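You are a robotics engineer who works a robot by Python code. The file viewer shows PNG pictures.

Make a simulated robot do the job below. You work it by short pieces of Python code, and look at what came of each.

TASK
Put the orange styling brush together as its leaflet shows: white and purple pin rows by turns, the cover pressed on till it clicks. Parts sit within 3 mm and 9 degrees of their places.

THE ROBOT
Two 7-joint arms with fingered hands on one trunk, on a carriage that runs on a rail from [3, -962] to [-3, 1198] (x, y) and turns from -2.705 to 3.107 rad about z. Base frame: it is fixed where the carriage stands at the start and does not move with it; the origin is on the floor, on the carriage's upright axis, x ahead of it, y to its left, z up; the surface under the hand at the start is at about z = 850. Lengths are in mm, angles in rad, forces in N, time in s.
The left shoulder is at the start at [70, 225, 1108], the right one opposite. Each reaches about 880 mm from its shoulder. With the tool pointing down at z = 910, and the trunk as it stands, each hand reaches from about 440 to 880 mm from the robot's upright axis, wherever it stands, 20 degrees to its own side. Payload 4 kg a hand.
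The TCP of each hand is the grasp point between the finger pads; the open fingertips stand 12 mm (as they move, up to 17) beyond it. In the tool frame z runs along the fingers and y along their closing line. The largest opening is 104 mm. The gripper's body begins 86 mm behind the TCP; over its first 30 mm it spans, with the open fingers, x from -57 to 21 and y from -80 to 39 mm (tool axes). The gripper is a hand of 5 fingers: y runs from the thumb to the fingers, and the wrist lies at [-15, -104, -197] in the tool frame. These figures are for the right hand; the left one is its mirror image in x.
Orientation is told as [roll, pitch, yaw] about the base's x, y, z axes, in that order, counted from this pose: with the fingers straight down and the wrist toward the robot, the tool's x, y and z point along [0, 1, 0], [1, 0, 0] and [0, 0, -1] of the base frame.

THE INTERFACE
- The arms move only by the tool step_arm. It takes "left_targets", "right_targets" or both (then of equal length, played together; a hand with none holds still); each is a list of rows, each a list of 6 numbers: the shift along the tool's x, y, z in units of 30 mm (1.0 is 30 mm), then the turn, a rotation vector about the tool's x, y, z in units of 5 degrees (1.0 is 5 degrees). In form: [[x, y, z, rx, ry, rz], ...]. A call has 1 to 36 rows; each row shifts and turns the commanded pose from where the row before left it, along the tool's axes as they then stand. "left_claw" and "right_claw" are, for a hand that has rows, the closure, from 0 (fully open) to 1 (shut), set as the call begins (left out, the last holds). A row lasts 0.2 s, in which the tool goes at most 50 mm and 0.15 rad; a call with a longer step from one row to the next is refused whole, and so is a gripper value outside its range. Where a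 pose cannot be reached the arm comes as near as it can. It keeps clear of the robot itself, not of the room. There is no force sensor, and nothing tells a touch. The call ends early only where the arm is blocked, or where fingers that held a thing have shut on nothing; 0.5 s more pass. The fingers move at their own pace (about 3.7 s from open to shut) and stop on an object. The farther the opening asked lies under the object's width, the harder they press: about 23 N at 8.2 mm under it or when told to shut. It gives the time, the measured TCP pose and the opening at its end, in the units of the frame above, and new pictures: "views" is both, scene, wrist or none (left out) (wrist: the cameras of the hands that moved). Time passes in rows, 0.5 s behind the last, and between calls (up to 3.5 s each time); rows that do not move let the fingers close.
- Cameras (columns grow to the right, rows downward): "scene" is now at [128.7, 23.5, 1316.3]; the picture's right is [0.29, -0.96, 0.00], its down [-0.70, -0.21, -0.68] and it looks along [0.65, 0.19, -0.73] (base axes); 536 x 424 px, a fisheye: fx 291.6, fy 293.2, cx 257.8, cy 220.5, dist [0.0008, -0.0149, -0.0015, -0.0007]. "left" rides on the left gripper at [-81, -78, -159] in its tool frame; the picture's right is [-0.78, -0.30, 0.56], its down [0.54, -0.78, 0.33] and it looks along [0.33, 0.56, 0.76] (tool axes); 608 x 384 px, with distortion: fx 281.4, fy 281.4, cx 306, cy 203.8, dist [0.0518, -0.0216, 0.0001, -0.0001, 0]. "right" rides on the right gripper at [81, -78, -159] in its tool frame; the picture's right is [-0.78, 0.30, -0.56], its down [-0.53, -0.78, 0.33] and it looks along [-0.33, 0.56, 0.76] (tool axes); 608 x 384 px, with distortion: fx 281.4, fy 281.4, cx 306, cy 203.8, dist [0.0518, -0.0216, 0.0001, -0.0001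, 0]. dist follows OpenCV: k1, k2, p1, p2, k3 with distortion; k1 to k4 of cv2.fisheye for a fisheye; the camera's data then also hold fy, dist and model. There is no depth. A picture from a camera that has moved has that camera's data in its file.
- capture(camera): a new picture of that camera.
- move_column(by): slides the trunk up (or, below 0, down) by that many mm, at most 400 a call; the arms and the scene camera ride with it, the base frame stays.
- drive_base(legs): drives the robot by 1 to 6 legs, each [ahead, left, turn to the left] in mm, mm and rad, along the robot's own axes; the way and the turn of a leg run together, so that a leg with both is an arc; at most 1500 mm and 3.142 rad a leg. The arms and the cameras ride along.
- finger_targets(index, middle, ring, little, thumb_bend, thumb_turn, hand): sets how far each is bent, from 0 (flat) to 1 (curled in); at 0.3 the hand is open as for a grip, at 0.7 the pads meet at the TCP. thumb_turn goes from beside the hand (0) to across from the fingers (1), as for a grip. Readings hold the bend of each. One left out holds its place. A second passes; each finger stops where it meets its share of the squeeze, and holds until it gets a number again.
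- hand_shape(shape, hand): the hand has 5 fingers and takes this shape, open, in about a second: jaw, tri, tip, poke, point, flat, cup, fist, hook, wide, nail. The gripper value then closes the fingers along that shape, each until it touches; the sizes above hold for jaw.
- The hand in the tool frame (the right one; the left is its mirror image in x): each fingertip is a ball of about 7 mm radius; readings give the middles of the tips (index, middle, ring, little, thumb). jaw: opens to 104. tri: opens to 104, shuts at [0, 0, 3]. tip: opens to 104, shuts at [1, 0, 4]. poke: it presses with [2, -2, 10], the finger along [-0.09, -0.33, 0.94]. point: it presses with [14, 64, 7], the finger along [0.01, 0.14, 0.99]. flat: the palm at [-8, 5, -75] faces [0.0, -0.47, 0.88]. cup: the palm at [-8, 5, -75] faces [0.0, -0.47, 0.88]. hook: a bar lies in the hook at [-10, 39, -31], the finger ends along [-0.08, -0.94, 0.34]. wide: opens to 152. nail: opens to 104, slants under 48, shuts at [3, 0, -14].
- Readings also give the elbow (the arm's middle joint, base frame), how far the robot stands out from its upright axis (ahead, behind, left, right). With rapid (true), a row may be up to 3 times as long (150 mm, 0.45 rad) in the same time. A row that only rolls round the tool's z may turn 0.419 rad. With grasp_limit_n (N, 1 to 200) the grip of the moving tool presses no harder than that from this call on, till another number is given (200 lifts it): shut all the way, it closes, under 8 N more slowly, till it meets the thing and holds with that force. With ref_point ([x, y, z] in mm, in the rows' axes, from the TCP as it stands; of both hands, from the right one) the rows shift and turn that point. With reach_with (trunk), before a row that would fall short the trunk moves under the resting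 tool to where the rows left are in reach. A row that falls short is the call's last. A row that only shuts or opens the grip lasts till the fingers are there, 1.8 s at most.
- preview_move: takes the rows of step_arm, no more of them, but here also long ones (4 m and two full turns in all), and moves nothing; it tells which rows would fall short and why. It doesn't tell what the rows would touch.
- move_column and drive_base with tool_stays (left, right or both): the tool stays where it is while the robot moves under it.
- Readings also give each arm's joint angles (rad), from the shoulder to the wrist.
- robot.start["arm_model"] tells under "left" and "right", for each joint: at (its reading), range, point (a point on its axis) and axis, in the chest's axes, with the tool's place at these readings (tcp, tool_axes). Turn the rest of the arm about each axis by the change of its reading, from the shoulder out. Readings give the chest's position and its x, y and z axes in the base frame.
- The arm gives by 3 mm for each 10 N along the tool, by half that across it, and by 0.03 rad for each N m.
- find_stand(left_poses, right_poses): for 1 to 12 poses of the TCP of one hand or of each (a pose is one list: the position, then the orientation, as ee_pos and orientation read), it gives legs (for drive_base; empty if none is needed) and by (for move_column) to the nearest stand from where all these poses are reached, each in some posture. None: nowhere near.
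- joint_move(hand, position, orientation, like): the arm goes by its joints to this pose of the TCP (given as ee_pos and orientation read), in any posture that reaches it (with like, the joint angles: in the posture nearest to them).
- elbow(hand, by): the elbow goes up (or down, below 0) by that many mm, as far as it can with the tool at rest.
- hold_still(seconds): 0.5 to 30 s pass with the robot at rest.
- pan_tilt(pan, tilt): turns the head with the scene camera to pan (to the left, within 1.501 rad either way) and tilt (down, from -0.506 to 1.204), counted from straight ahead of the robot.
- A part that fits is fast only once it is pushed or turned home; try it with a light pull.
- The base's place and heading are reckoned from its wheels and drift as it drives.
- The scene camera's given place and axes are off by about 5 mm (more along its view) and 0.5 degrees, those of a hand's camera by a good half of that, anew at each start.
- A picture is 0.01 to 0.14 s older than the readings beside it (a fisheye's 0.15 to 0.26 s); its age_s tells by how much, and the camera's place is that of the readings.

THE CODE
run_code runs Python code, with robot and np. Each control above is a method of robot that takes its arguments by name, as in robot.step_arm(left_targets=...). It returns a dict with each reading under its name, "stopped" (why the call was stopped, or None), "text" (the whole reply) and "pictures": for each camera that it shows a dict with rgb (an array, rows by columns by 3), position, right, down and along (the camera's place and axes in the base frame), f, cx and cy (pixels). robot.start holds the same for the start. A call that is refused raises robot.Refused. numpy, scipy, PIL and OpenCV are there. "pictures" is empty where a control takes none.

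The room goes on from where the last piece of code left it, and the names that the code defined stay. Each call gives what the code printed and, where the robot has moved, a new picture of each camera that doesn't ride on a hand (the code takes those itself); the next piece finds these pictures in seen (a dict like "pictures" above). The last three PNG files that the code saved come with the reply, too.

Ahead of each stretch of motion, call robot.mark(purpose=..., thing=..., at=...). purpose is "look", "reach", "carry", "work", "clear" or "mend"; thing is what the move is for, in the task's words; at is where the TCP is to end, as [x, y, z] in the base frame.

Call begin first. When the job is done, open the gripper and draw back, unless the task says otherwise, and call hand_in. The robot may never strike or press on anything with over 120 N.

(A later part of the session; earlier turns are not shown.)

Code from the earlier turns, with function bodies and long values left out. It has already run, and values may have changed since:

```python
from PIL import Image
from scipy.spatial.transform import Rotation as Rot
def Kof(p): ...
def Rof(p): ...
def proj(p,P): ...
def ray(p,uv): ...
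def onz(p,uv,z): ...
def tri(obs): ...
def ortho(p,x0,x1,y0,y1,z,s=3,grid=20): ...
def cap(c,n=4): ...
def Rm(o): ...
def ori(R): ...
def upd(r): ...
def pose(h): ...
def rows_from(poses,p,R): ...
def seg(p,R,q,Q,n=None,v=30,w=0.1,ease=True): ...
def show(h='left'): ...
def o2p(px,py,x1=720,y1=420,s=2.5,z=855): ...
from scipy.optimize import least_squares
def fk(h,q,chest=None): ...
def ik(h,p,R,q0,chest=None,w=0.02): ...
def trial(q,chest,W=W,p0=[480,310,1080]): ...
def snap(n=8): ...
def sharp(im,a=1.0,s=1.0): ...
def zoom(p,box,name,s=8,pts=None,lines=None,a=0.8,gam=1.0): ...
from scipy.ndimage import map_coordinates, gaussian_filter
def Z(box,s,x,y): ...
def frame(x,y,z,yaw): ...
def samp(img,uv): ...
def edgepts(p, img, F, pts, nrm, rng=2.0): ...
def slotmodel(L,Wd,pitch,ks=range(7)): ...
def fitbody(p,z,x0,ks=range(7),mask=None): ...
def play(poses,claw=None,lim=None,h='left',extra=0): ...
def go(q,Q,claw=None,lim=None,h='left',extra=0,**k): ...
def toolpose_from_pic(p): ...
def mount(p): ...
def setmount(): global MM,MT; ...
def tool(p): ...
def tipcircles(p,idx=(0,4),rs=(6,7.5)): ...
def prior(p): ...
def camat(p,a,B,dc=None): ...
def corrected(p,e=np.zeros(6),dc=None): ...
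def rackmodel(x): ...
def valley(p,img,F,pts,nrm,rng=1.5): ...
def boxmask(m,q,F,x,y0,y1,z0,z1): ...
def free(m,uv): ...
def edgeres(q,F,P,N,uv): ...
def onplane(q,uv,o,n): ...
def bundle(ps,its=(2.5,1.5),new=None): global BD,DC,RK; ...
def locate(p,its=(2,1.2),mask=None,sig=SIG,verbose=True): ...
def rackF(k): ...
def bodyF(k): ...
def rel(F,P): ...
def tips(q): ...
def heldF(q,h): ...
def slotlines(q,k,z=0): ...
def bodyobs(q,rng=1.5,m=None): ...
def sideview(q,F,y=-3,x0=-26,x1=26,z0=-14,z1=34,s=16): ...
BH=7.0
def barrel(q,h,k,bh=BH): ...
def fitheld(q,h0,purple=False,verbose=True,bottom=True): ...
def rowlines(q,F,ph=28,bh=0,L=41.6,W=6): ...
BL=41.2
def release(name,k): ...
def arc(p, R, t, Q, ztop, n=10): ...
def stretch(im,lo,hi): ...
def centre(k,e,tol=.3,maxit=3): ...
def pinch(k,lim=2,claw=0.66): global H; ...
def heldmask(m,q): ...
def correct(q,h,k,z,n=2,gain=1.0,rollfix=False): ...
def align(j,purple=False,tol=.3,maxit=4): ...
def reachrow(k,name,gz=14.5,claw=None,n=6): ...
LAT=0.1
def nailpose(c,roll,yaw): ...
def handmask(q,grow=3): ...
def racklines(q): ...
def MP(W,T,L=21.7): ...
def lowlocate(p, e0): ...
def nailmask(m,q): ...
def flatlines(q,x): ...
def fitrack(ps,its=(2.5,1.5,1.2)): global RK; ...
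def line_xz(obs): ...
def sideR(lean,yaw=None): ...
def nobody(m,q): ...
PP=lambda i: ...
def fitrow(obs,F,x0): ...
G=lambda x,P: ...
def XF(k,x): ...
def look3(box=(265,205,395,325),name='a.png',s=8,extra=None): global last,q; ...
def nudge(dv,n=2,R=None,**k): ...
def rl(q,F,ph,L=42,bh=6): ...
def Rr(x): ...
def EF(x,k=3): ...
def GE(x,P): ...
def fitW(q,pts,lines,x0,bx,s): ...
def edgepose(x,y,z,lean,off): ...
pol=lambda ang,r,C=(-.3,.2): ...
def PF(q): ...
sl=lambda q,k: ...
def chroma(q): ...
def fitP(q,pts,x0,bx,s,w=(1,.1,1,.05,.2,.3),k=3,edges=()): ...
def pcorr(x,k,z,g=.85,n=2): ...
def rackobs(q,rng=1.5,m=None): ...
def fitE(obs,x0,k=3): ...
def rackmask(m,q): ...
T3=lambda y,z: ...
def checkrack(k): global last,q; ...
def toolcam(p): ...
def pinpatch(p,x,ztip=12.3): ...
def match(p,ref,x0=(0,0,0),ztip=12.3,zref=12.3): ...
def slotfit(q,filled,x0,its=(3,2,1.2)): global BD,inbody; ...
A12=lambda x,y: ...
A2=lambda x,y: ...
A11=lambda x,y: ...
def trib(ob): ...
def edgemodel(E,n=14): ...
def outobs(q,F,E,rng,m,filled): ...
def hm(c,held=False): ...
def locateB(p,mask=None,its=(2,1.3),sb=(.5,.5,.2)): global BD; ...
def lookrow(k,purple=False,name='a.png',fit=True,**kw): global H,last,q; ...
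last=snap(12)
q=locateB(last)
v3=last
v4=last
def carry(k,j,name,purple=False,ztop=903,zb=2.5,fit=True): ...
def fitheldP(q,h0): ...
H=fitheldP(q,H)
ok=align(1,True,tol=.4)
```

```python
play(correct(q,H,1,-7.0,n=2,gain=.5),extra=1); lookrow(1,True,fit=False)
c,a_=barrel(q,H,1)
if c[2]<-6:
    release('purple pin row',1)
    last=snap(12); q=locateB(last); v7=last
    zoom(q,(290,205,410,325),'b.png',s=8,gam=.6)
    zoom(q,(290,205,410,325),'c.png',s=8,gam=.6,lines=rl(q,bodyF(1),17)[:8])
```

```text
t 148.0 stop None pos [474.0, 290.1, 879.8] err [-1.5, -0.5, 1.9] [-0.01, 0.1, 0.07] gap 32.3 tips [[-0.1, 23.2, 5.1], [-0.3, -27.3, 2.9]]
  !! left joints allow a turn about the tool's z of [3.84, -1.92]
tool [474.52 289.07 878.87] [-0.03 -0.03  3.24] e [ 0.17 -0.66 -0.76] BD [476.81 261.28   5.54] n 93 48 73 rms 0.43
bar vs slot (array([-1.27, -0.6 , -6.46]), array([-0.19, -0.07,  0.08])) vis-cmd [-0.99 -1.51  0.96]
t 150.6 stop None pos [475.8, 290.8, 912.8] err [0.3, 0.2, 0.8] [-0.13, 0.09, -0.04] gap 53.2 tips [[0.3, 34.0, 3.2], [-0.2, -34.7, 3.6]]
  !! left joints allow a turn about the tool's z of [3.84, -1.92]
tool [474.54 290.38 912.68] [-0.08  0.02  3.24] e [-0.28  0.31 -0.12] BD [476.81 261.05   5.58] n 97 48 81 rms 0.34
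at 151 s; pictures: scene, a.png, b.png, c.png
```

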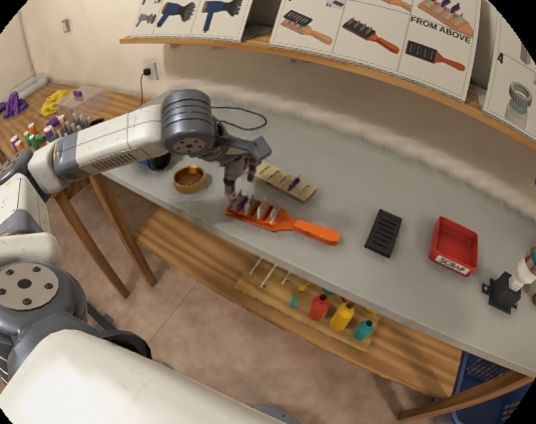

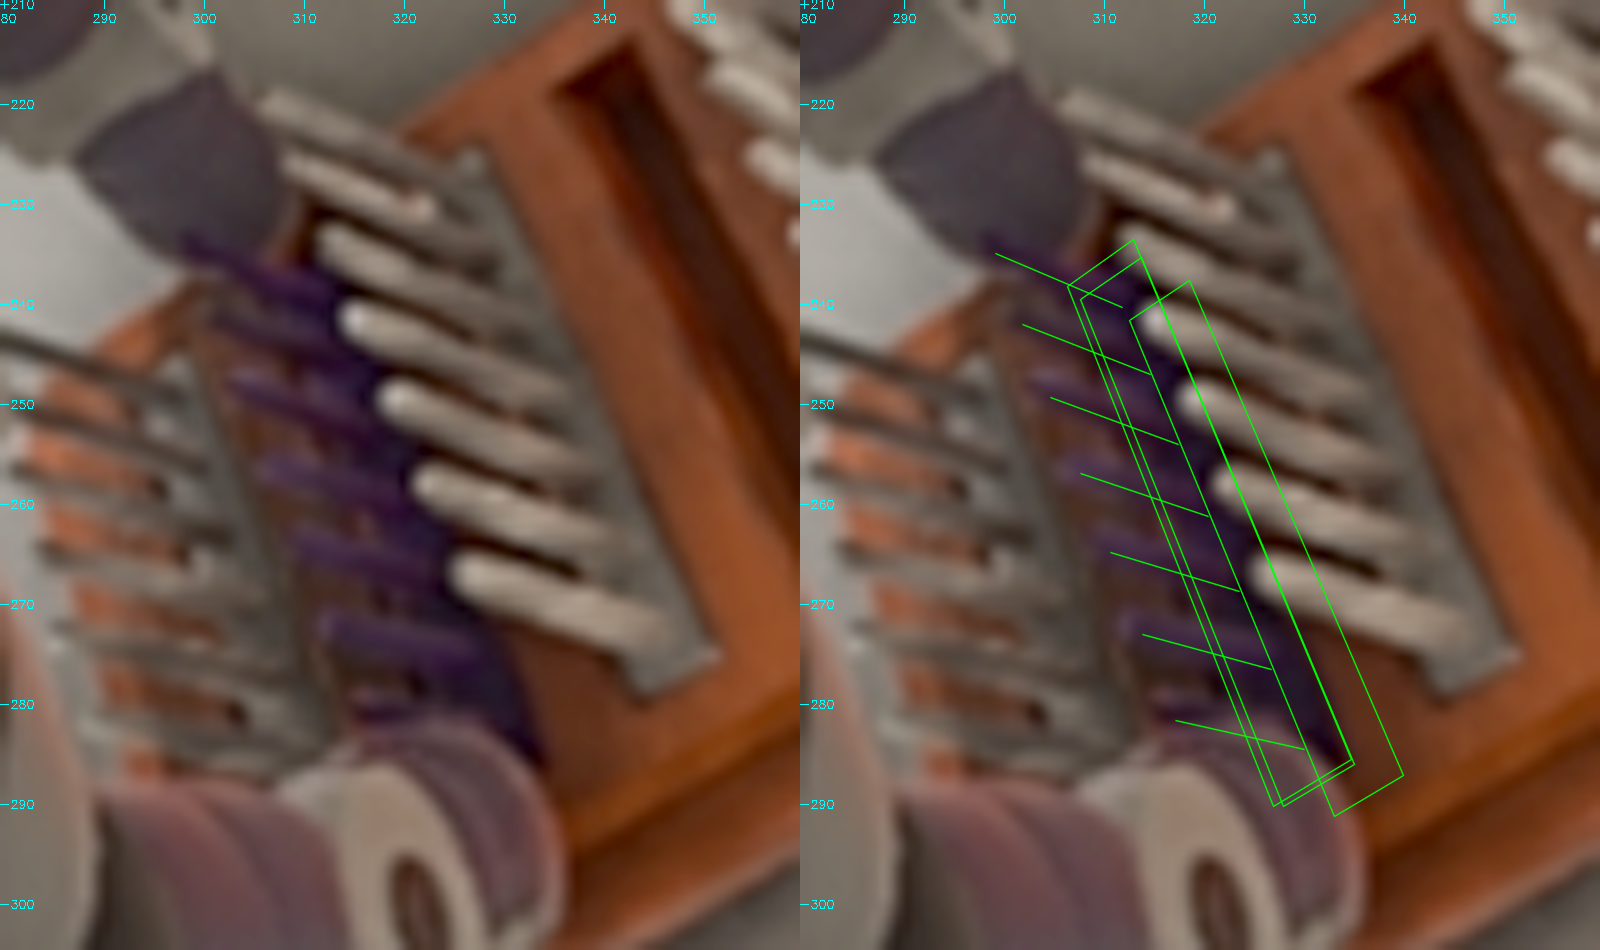

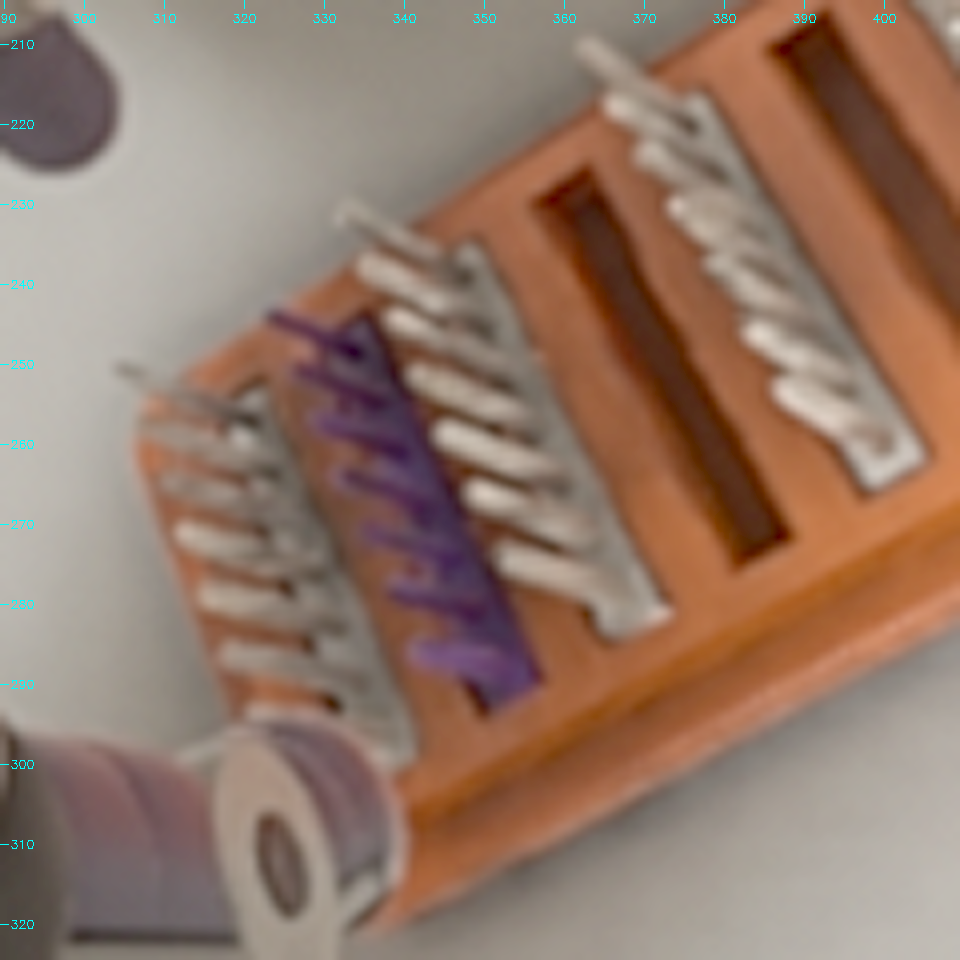

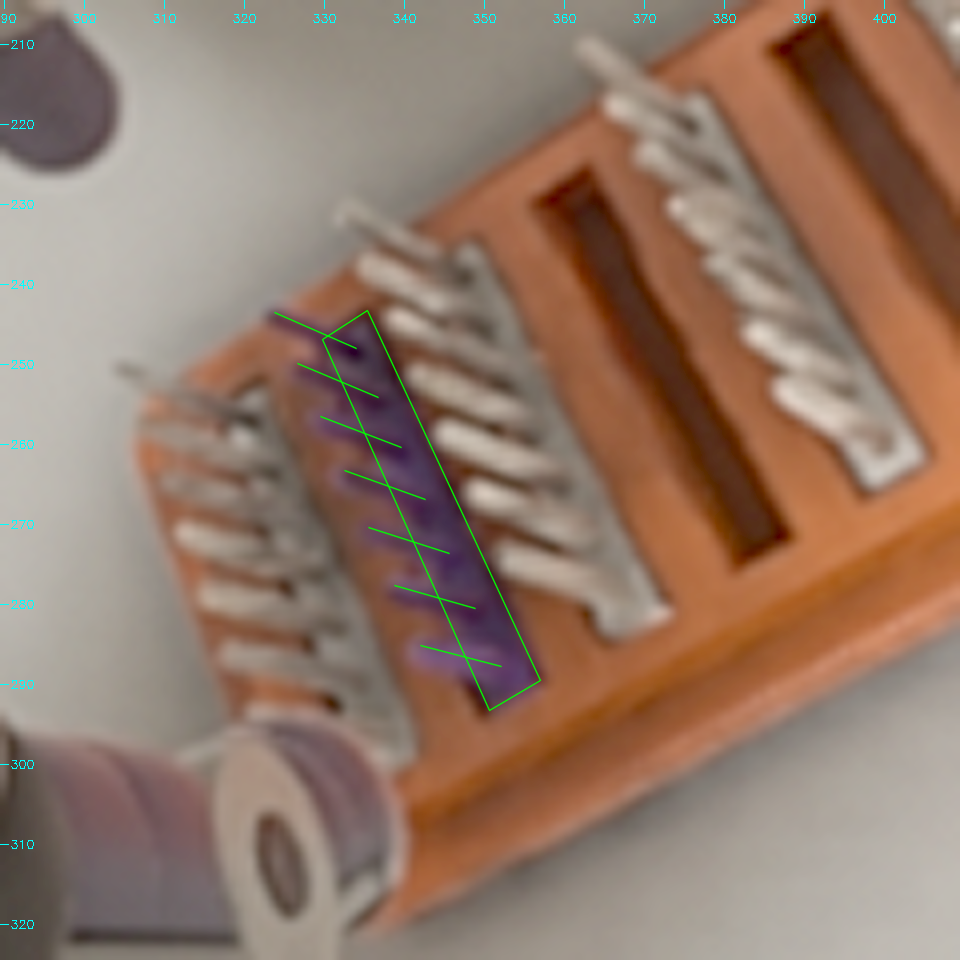

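```python
e=reachrow(1,'purple pin row',gz=14.3,claw=0.5,n=7); v8=last
zoom(q,(285,220,350,300),'b.png',s=13,gam=.5,lines=rl(q,EF(np.array([0,0,2.1,0,0,0]),1),17)[:8])
```

```text
t 153.0 stop None pos [603.7, 338.3, 877.8] err [0.3, 0.1, 1.4] [-0.03, 0.41, 0.09] gap 53.2 tips [[0.3, 34.0, 3.2], [-0.2, -34.7, 3.6]]
  !! left joints allow a turn about the tool's z of [2.793, -2.967]
tool [602.84 337.58 877.3 ] [ -0.02   0.34 -10.04] e [ 0.12 -0.92 -0.07] [-0.01  0.01  0.03] n 115 0 rms 0.46
tcp vs row [ 0.64 -0.45 15.52]
at 153 s; pictures: scene, a.png, b.png
```

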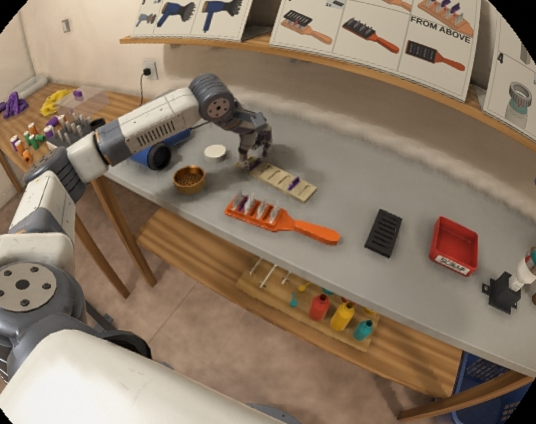

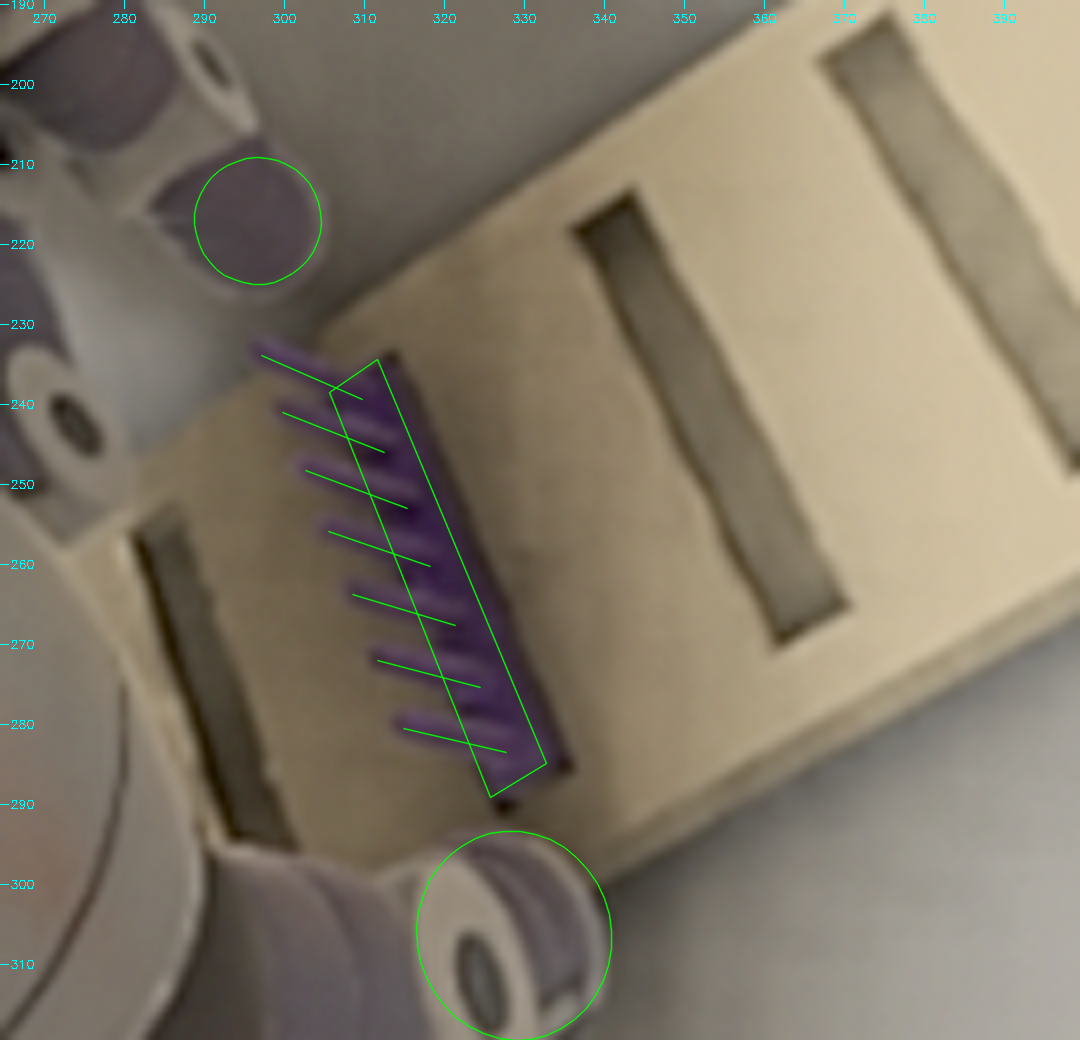

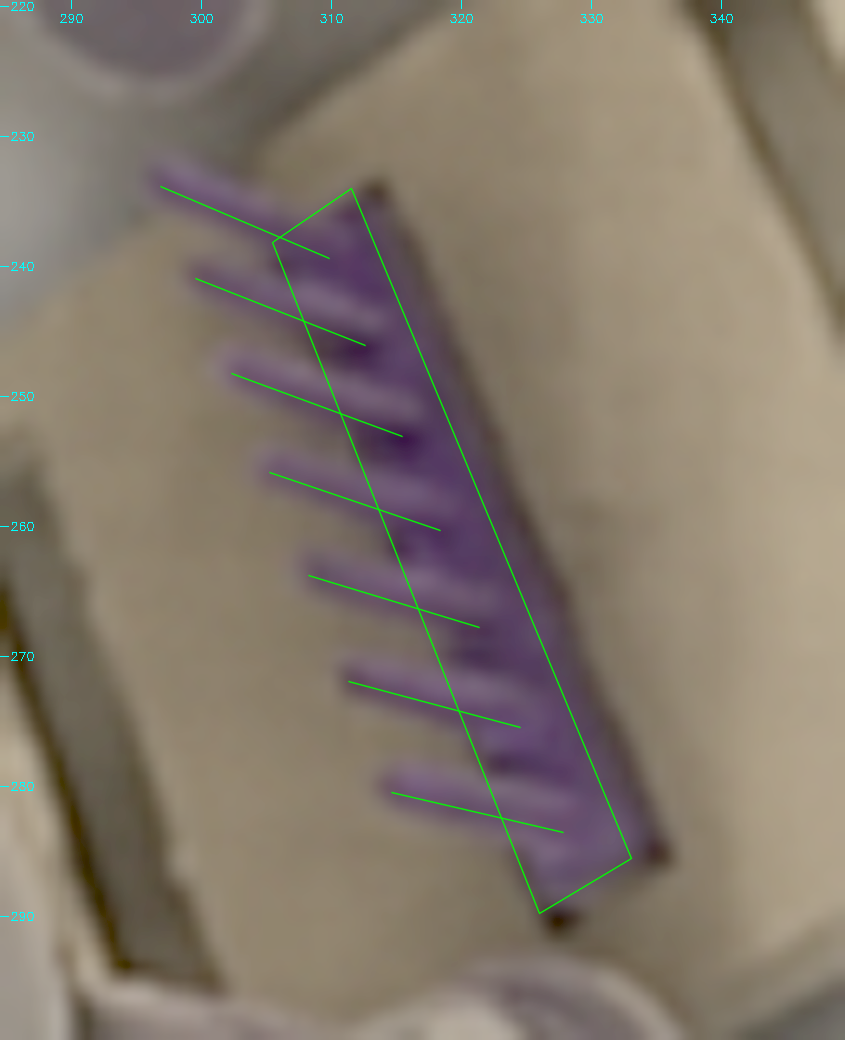

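```python
def ppatch(p,x,ztop):
    c=toolcam(p); xs=np.arange(-21,15.1,.5); zs=np.arange(ztop+5,ztop+22.1,.5); X,Zz=np.meshgrid(xs,zs)
    P=Rot.from_euler('z',2.25+x[2],degrees=True).apply(np.c_[X.ravel(),0*X.ravel(),Zz.ravel()])+[x[0],x[1],0]
    im=p['rgb'].astype(float); im=(im[:,:,2]-im[:,:,1])/(im[:,:,2]+im[:,:,1]+10)
    return map_coordinates(im,proj(c,P).T[::-1],order=3).reshape(X.shape)
def pmatch(p,z,ref=None,zref=16.4):
    A=ppatch(v3 if ref is None else ref,[0,0,0],2.1-zref); A=(A-A.mean())/A.std()
    def f(x):
        B=ppatch(p,x,2.1-z); return ((B-B.mean())/B.std()-A).ravel()
    s=least_squares(f,np.array([.01,.01,.01]),jac='3-point'); return s.x.round(2),round(1-np.mean(s.fun**2)/2,3)
print(pmatch(v8,e[2]))
```

```text
(array([0.34, 0.55, 0.21]), np.float64(0.972))
at 153 s; pictures: none, as the robot has not moved
```

```python
nudge([0,0.42,-0.2],n=2,extra=1); e=checkrack(1); m_=pmatch(last,e[2]); print(m_)
if abs(m_[0][1])<.3 and abs(e[1]-LAT)<.35:
    pinch(1); v9=last; print(pmatch(last,2.1-H[2],v4,16.1))
```

```text
t 153.8 stop None pos [603.8, 338.5, 877.3] err [0.4, -0.1, 1.1] [-0.05, 0.3, 0.09] gap 53.2 tips [[0.3, 34.0, 3.2], [-0.2, -34.7, 3.6]]
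  !! left joints allow a turn about the tool's z of [2.793, -2.967]
tool [602.88 337.6  876.69] [  0.     0.21 -10.05] e [-0.14 -1.01 -0.31] [-0.    0.01  0.01] n 115 0 rms 0.48
tcp vs row [ 0.67 -0.43 14.91]
(array([0.27, 0.49, 0.46]), np.float64(0.968))
at 154 s; pictures: scene, a.png
```

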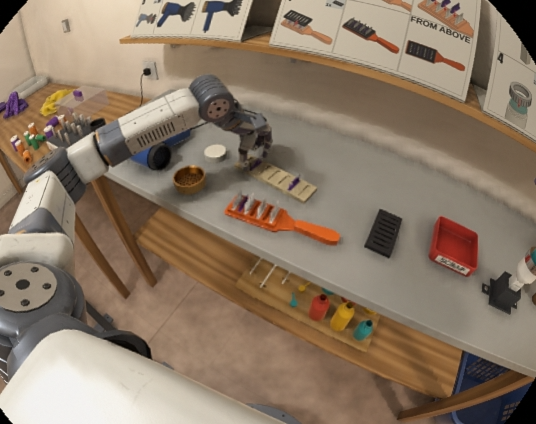

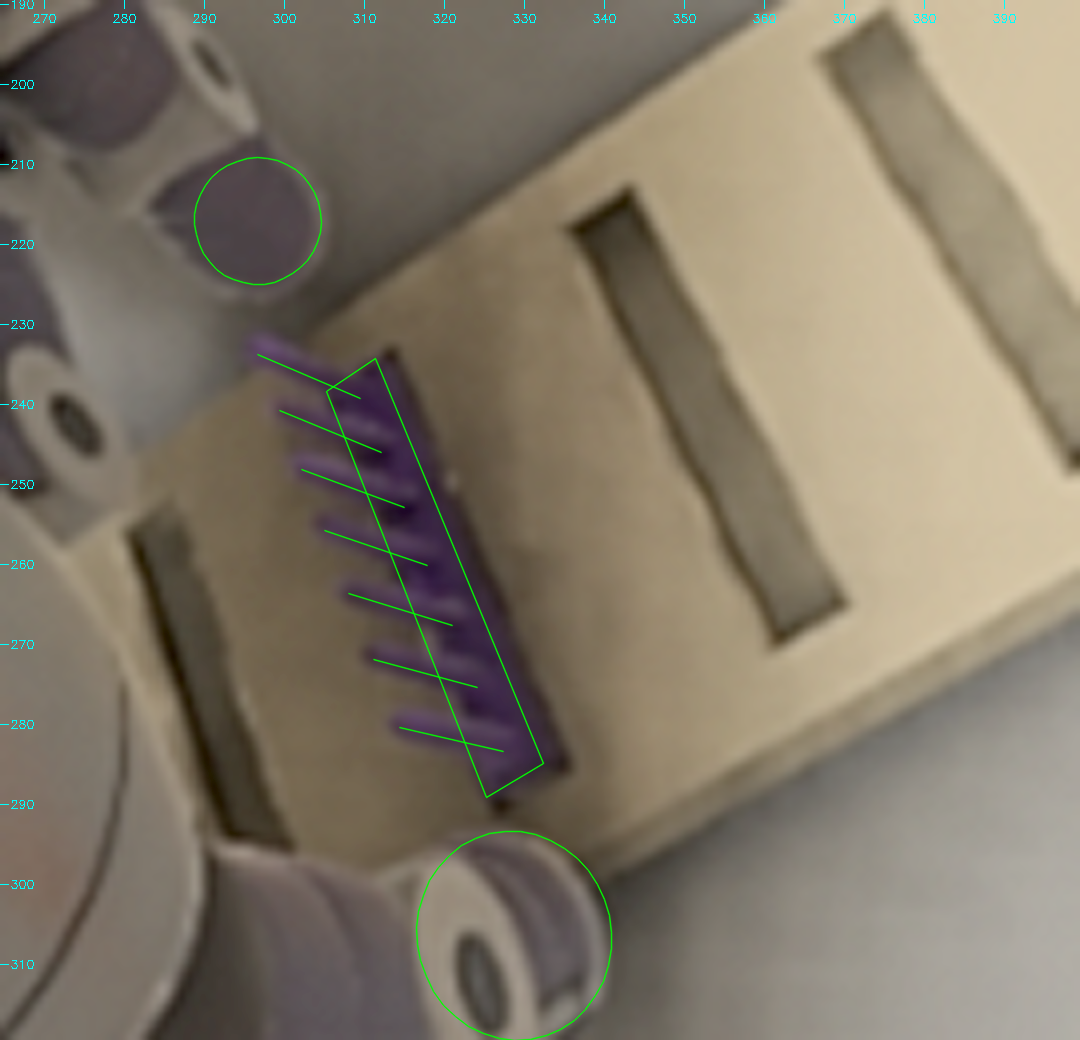

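```python
nudge([0,0.45,0],n=2,extra=1); e=checkrack(1); m_=pmatch(last,e[2]); print(m_)
if abs(m_[0][1])<.3 and abs(e[1]-LAT)<.35:
    pinch(1); v9=last; print(pmatch(last,2.1-H[2],v4,16.1))
```

```text
t 154.4 stop None pos [602.3, 340.3, 876.5] err [-1.2, 1.2, 0.3] [-0.05, 0.3, 0.09] gap 53.2 tips [[0.3, 34.0, 3.2], [-0.2, -34.7, 3.6]]
  !! left joints allow a turn about the tool's z of [2.793, -2.967]
tool [602.21 338.74 876.49] [ -0.     0.22 -10.  ] e [ 0.21 -0.85 -0.43] [0.01 0.01 0.01] n 115 0 rms 0.49
tcp vs row [-0.14  0.61 14.71]
(array([ 1.13, -0.25,  0.44]), np.float64(0.959))
at 154 s; pictures: scene, a.png
```

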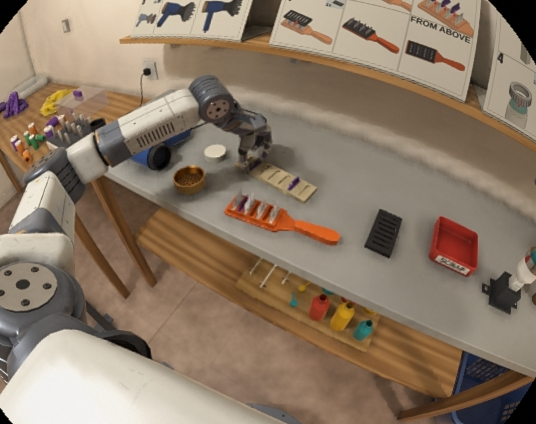

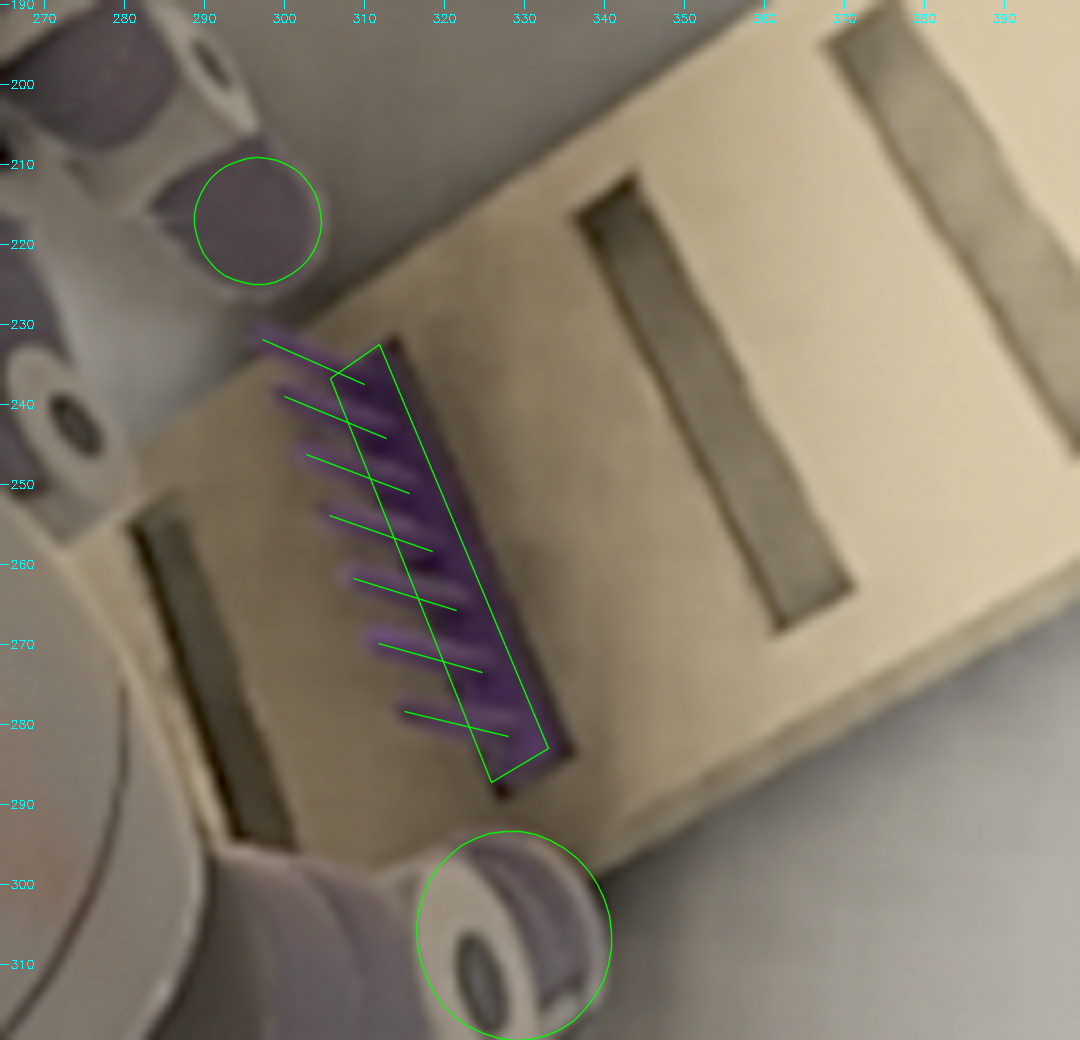

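```python
nudge([0.8,-0.2,0.3],n=2,extra=1); e=checkrack(1); m_=pmatch(last,e[2]); print(m_)
if abs(m_[0][1])<.3 and abs(e[1]-.2)<.4:
    pinch(1); v9=last; print(pmatch(last,2.1-H[2],v4,16.1))
```

```text
t 155.2 stop None pos [602.4, 338.3, 878.0] err [-1.9, -0.5, 1.5] [-0.05, 0.3, 0.09] gap 53.2 tips [[0.3, 34.0, 3.2], [-0.2, -34.7, 3.6]]
  !! left joints allow a turn about the tool's z of [2.793, -2.967]
tool [603.37 338.32 877.18] [ 0.08  0.19 -9.98] e [ 0.46 -0.6  -0.83] [0.03 0.01 0.02] n 117 0 rms 0.49
tcp vs row [ 1.06  0.35 15.4 ]
(array([-0.2 , -0.07,  0.09]), np.float64(0.973))
t 156.6 stop None pos [602.4, 338.2, 878.0] err [-1.9, -0.6, 1.5] [-0.05, 0.3, 0.09] gap 35.7 tips [[-0.2, 23.1, 4.3], [-0.2, -26.2, 2.7]]
  !! left joints allow a turn about the tool's z of [2.793, -2.967]
tool [603.46 338.15 877.47] [ 0.06  0.18 -9.98] e [ 0.58 -0.69 -0.49] [0.02 0.   0.02] n 114 0 rms 0.48
tcp vs row [ 1.18  0.2  15.69]
H [ -0.59  -0.2  -13.59  -0.06  -0.18   2.17]
(array([ 0.27, -0.29,  1.16]), np.float64(0.957))
at 157 s; pictures: scene, a.png
```

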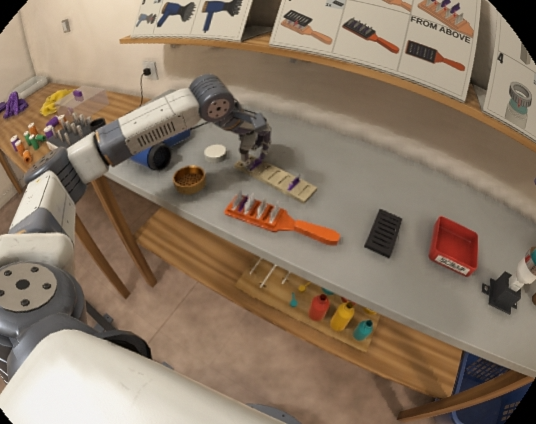

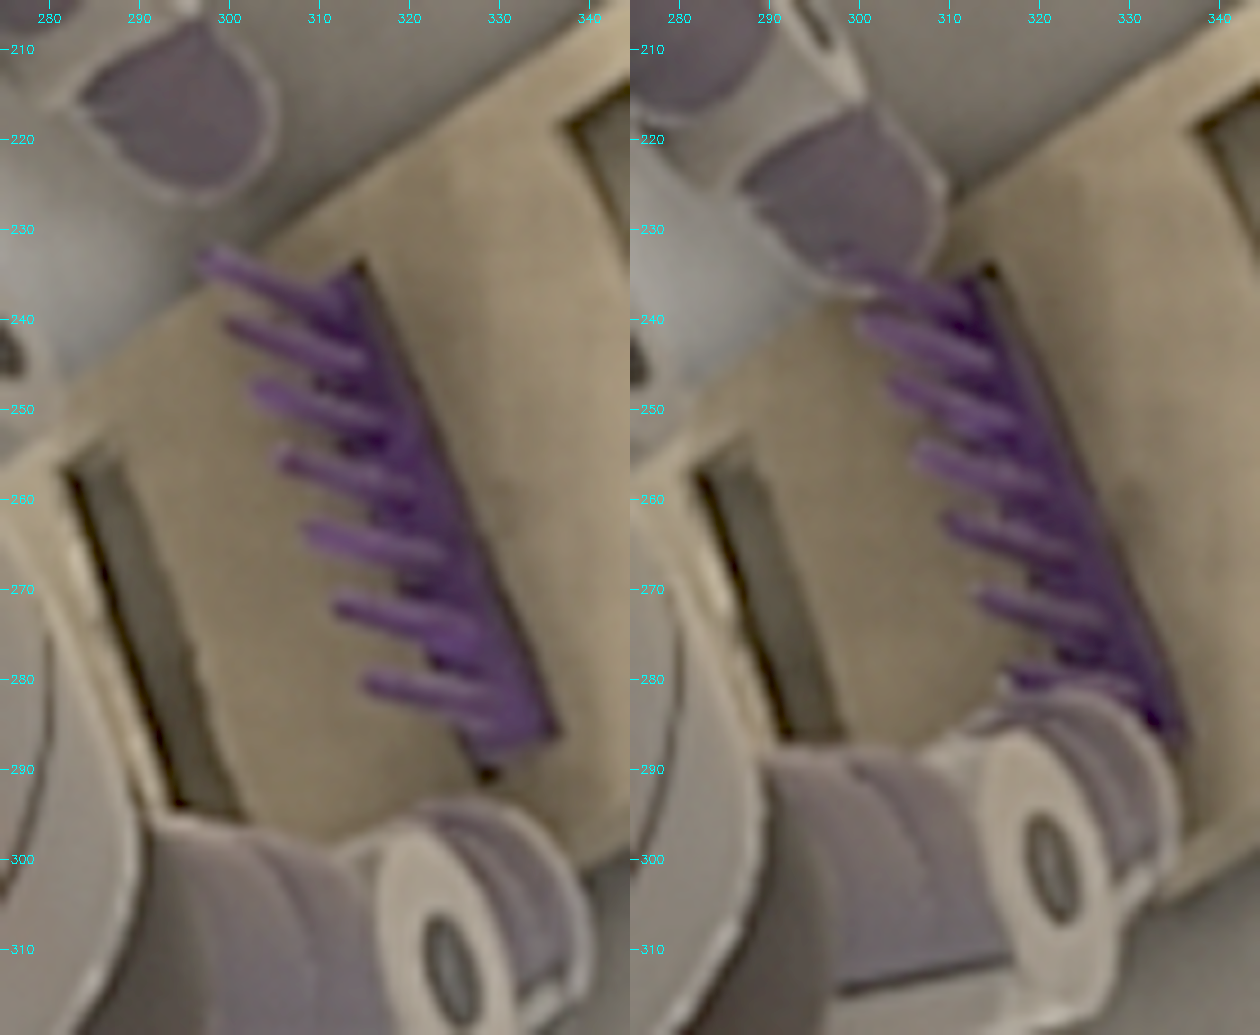

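```python
v10=snap(12); print(pmatch(v10,15.6,v9,15.6),pmatch(v10,15.6,v4,16.1))
Image.fromarray(np.hstack([zoom(x,(285,215,345,305),None,s=9,gam=.55,a=1.2) for x in (v4,v9,v10)])).save('a.png')
```

```text
(array([ 0.  , -0.01,  0.03]), np.float64(0.999)) (array([ 0.23, -0.35,  1.21]), np.float64(0.956))
at 157 s; pictures: a.png
```

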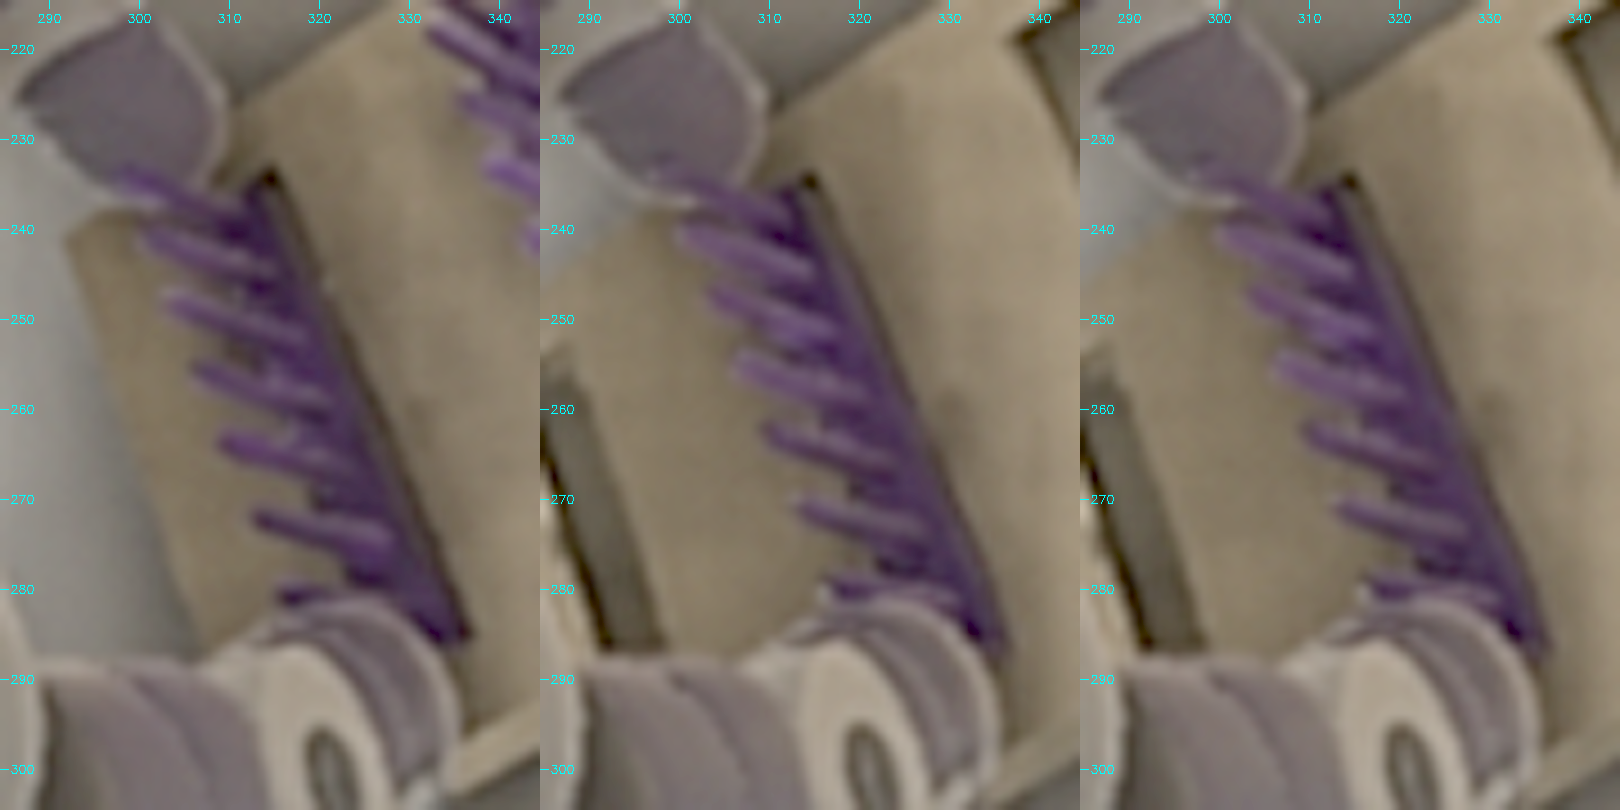

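```python
H[0]=-1.4; H[1]=-0.7; H[5]=3.3
carry(1,3,'purple pin row',True,ztop=919,zb=7,fit=False); v11=last
H=fitheldP(q,H); print(barrel(q,H,3),pmatch(last,15.6,v9,15.6))
Image.fromarray(np.hstack([zoom(q,(295,225,350,300),None,s=13,gam=.5),zoom(q,(295,225,350,300),None,s=13,gam=.5,lines=rowlines(q,heldF(q,H),ph=20,bh=BH,L=BL)+slotlines(q,3))])).save('a.png')
```

```text
t 159.9 stop None pos [479.4, 262.5, 892.1] err [0.5, 0.3, 0.2] [-0.06, -0.06, -0.16] gap 32.0 tips [[0.4, 24.4, 4.9], [-0.2, -26.2, 2.7]]
  !! left joints allow a turn about the tool's z of [4.014, -1.745]
tool [478.62 261.61 893.02] [-0.1   0.27  2.1 ] e [-0.32 -0.58  0.14] BD [476.97 261.27   5.61] n 69 23 86 rms 0.3
bar vs slot (array([ 0.19, -0.48,  8.12]), array([-0.14,  0.1 , -0.2 ])) vis-cmd [-0.32 -0.57  1.11]
held [ -1.62  -0.96 -13.59  -0.06  -0.18   4.48] res [ 0.  -0.3  0.2 -0.1  0.1 -0.4  0.2 -0.2  0.1 -0.2 -0.2 -0.   0.1]
(array([-0.04, -0.72,  8.12]), array([-0.14,  0.1 ,  0.97])) (array([-0.24, -0.44, -1.23]), np.float64(0.923))
at 160 s; pictures: scene, a.png
```

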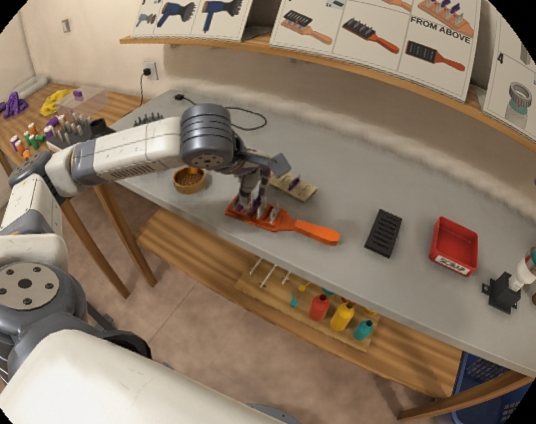

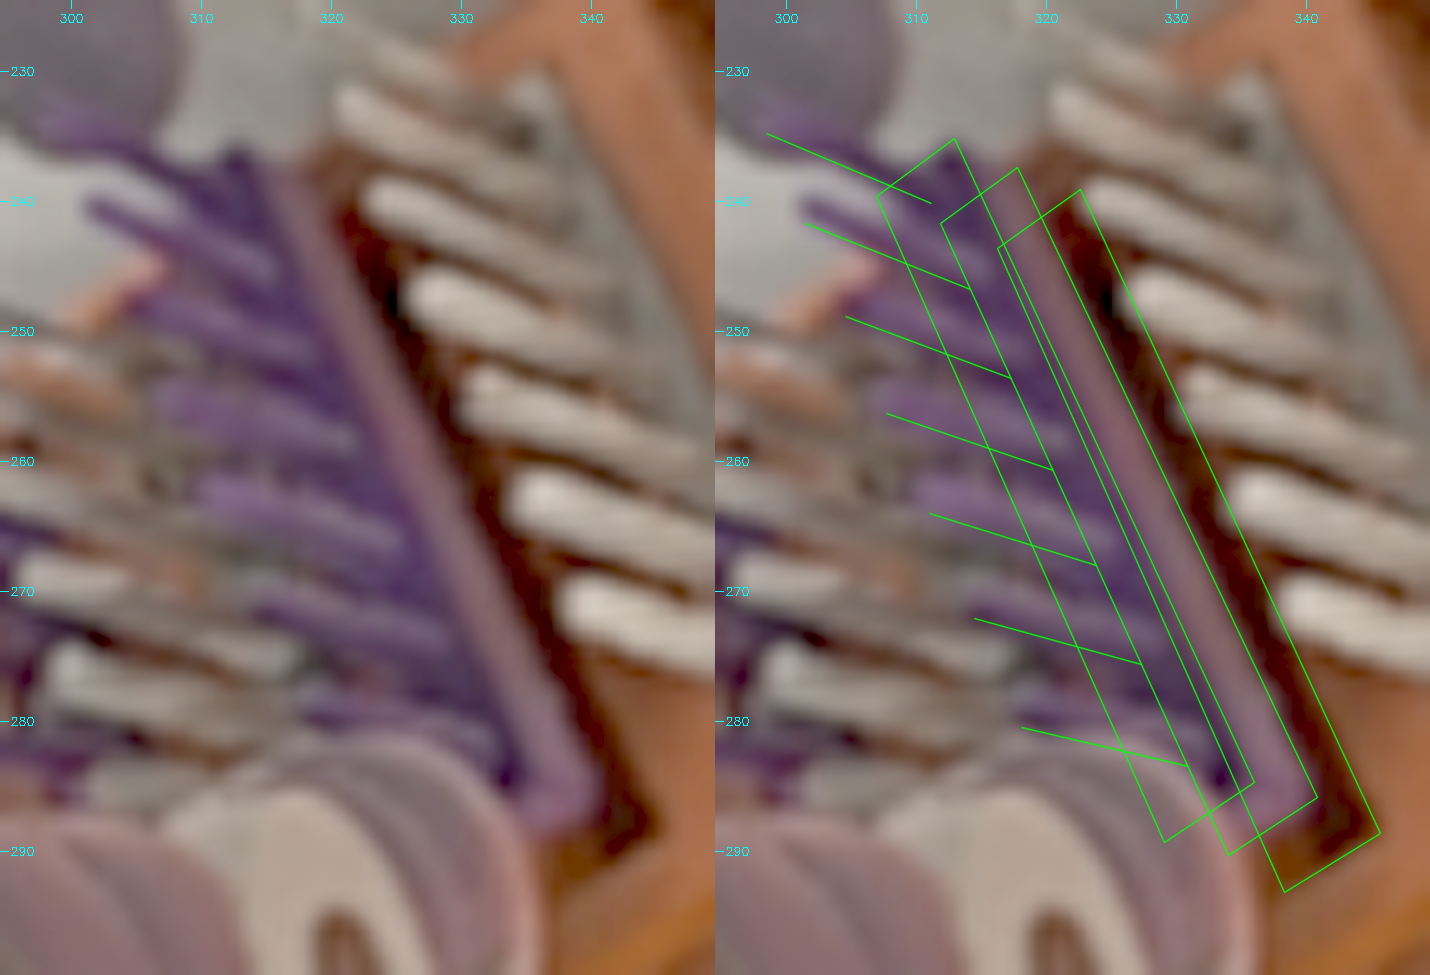

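```python
AIM=np.array([-.4,.2])
play(correct(q,H,3,0.0,n=2,gain=.85),extra=1); lookrow(3,True,fit=False); v12=last
print(pmatch(last,15.6,v11,15.6)); h_=fitheldP(q,H)
Image.fromarray(np.hstack([zoom(x,(295,225,350,300),None,s=13,gam=.5) for x in (v11,v12)])).save('b.png')
```

```text
t 160.8 stop None pos [478.4, 264.0, 884.7] err [-0.2, 1.1, 0.9] [-0.06, 0.06, 0.01] gap 32.0 tips [[0.4, 24.4, 4.9], [-0.2, -26.2, 2.7]]
  !! left joints allow a turn about the tool's z of [4.014, -1.92]
tool [477.87 262.67 883.71] [-0.1   0.36  1.28] e [-0.1  -0.68 -0.37] BD [476.88 261.44   5.54] n 67 19 85 rms 0.31
bar vs slot (array([-0.65,  0.24, -1.18]), array([-0.14,  0.19,  0.22])) vis-cmd [-0.7  -0.24 -0.08]
(array([ 0.17,  0.28, -0.06]), np.float64(0.922))
held [ -1.65  -1.49 -13.59  -0.06  -0.18   1.51] res [ 0.2 -0.3 -0.  -0.4  0.   0.4  0.1  0.1 -0.1]
at 161 s; pictures: scene, a.png, b.png
```

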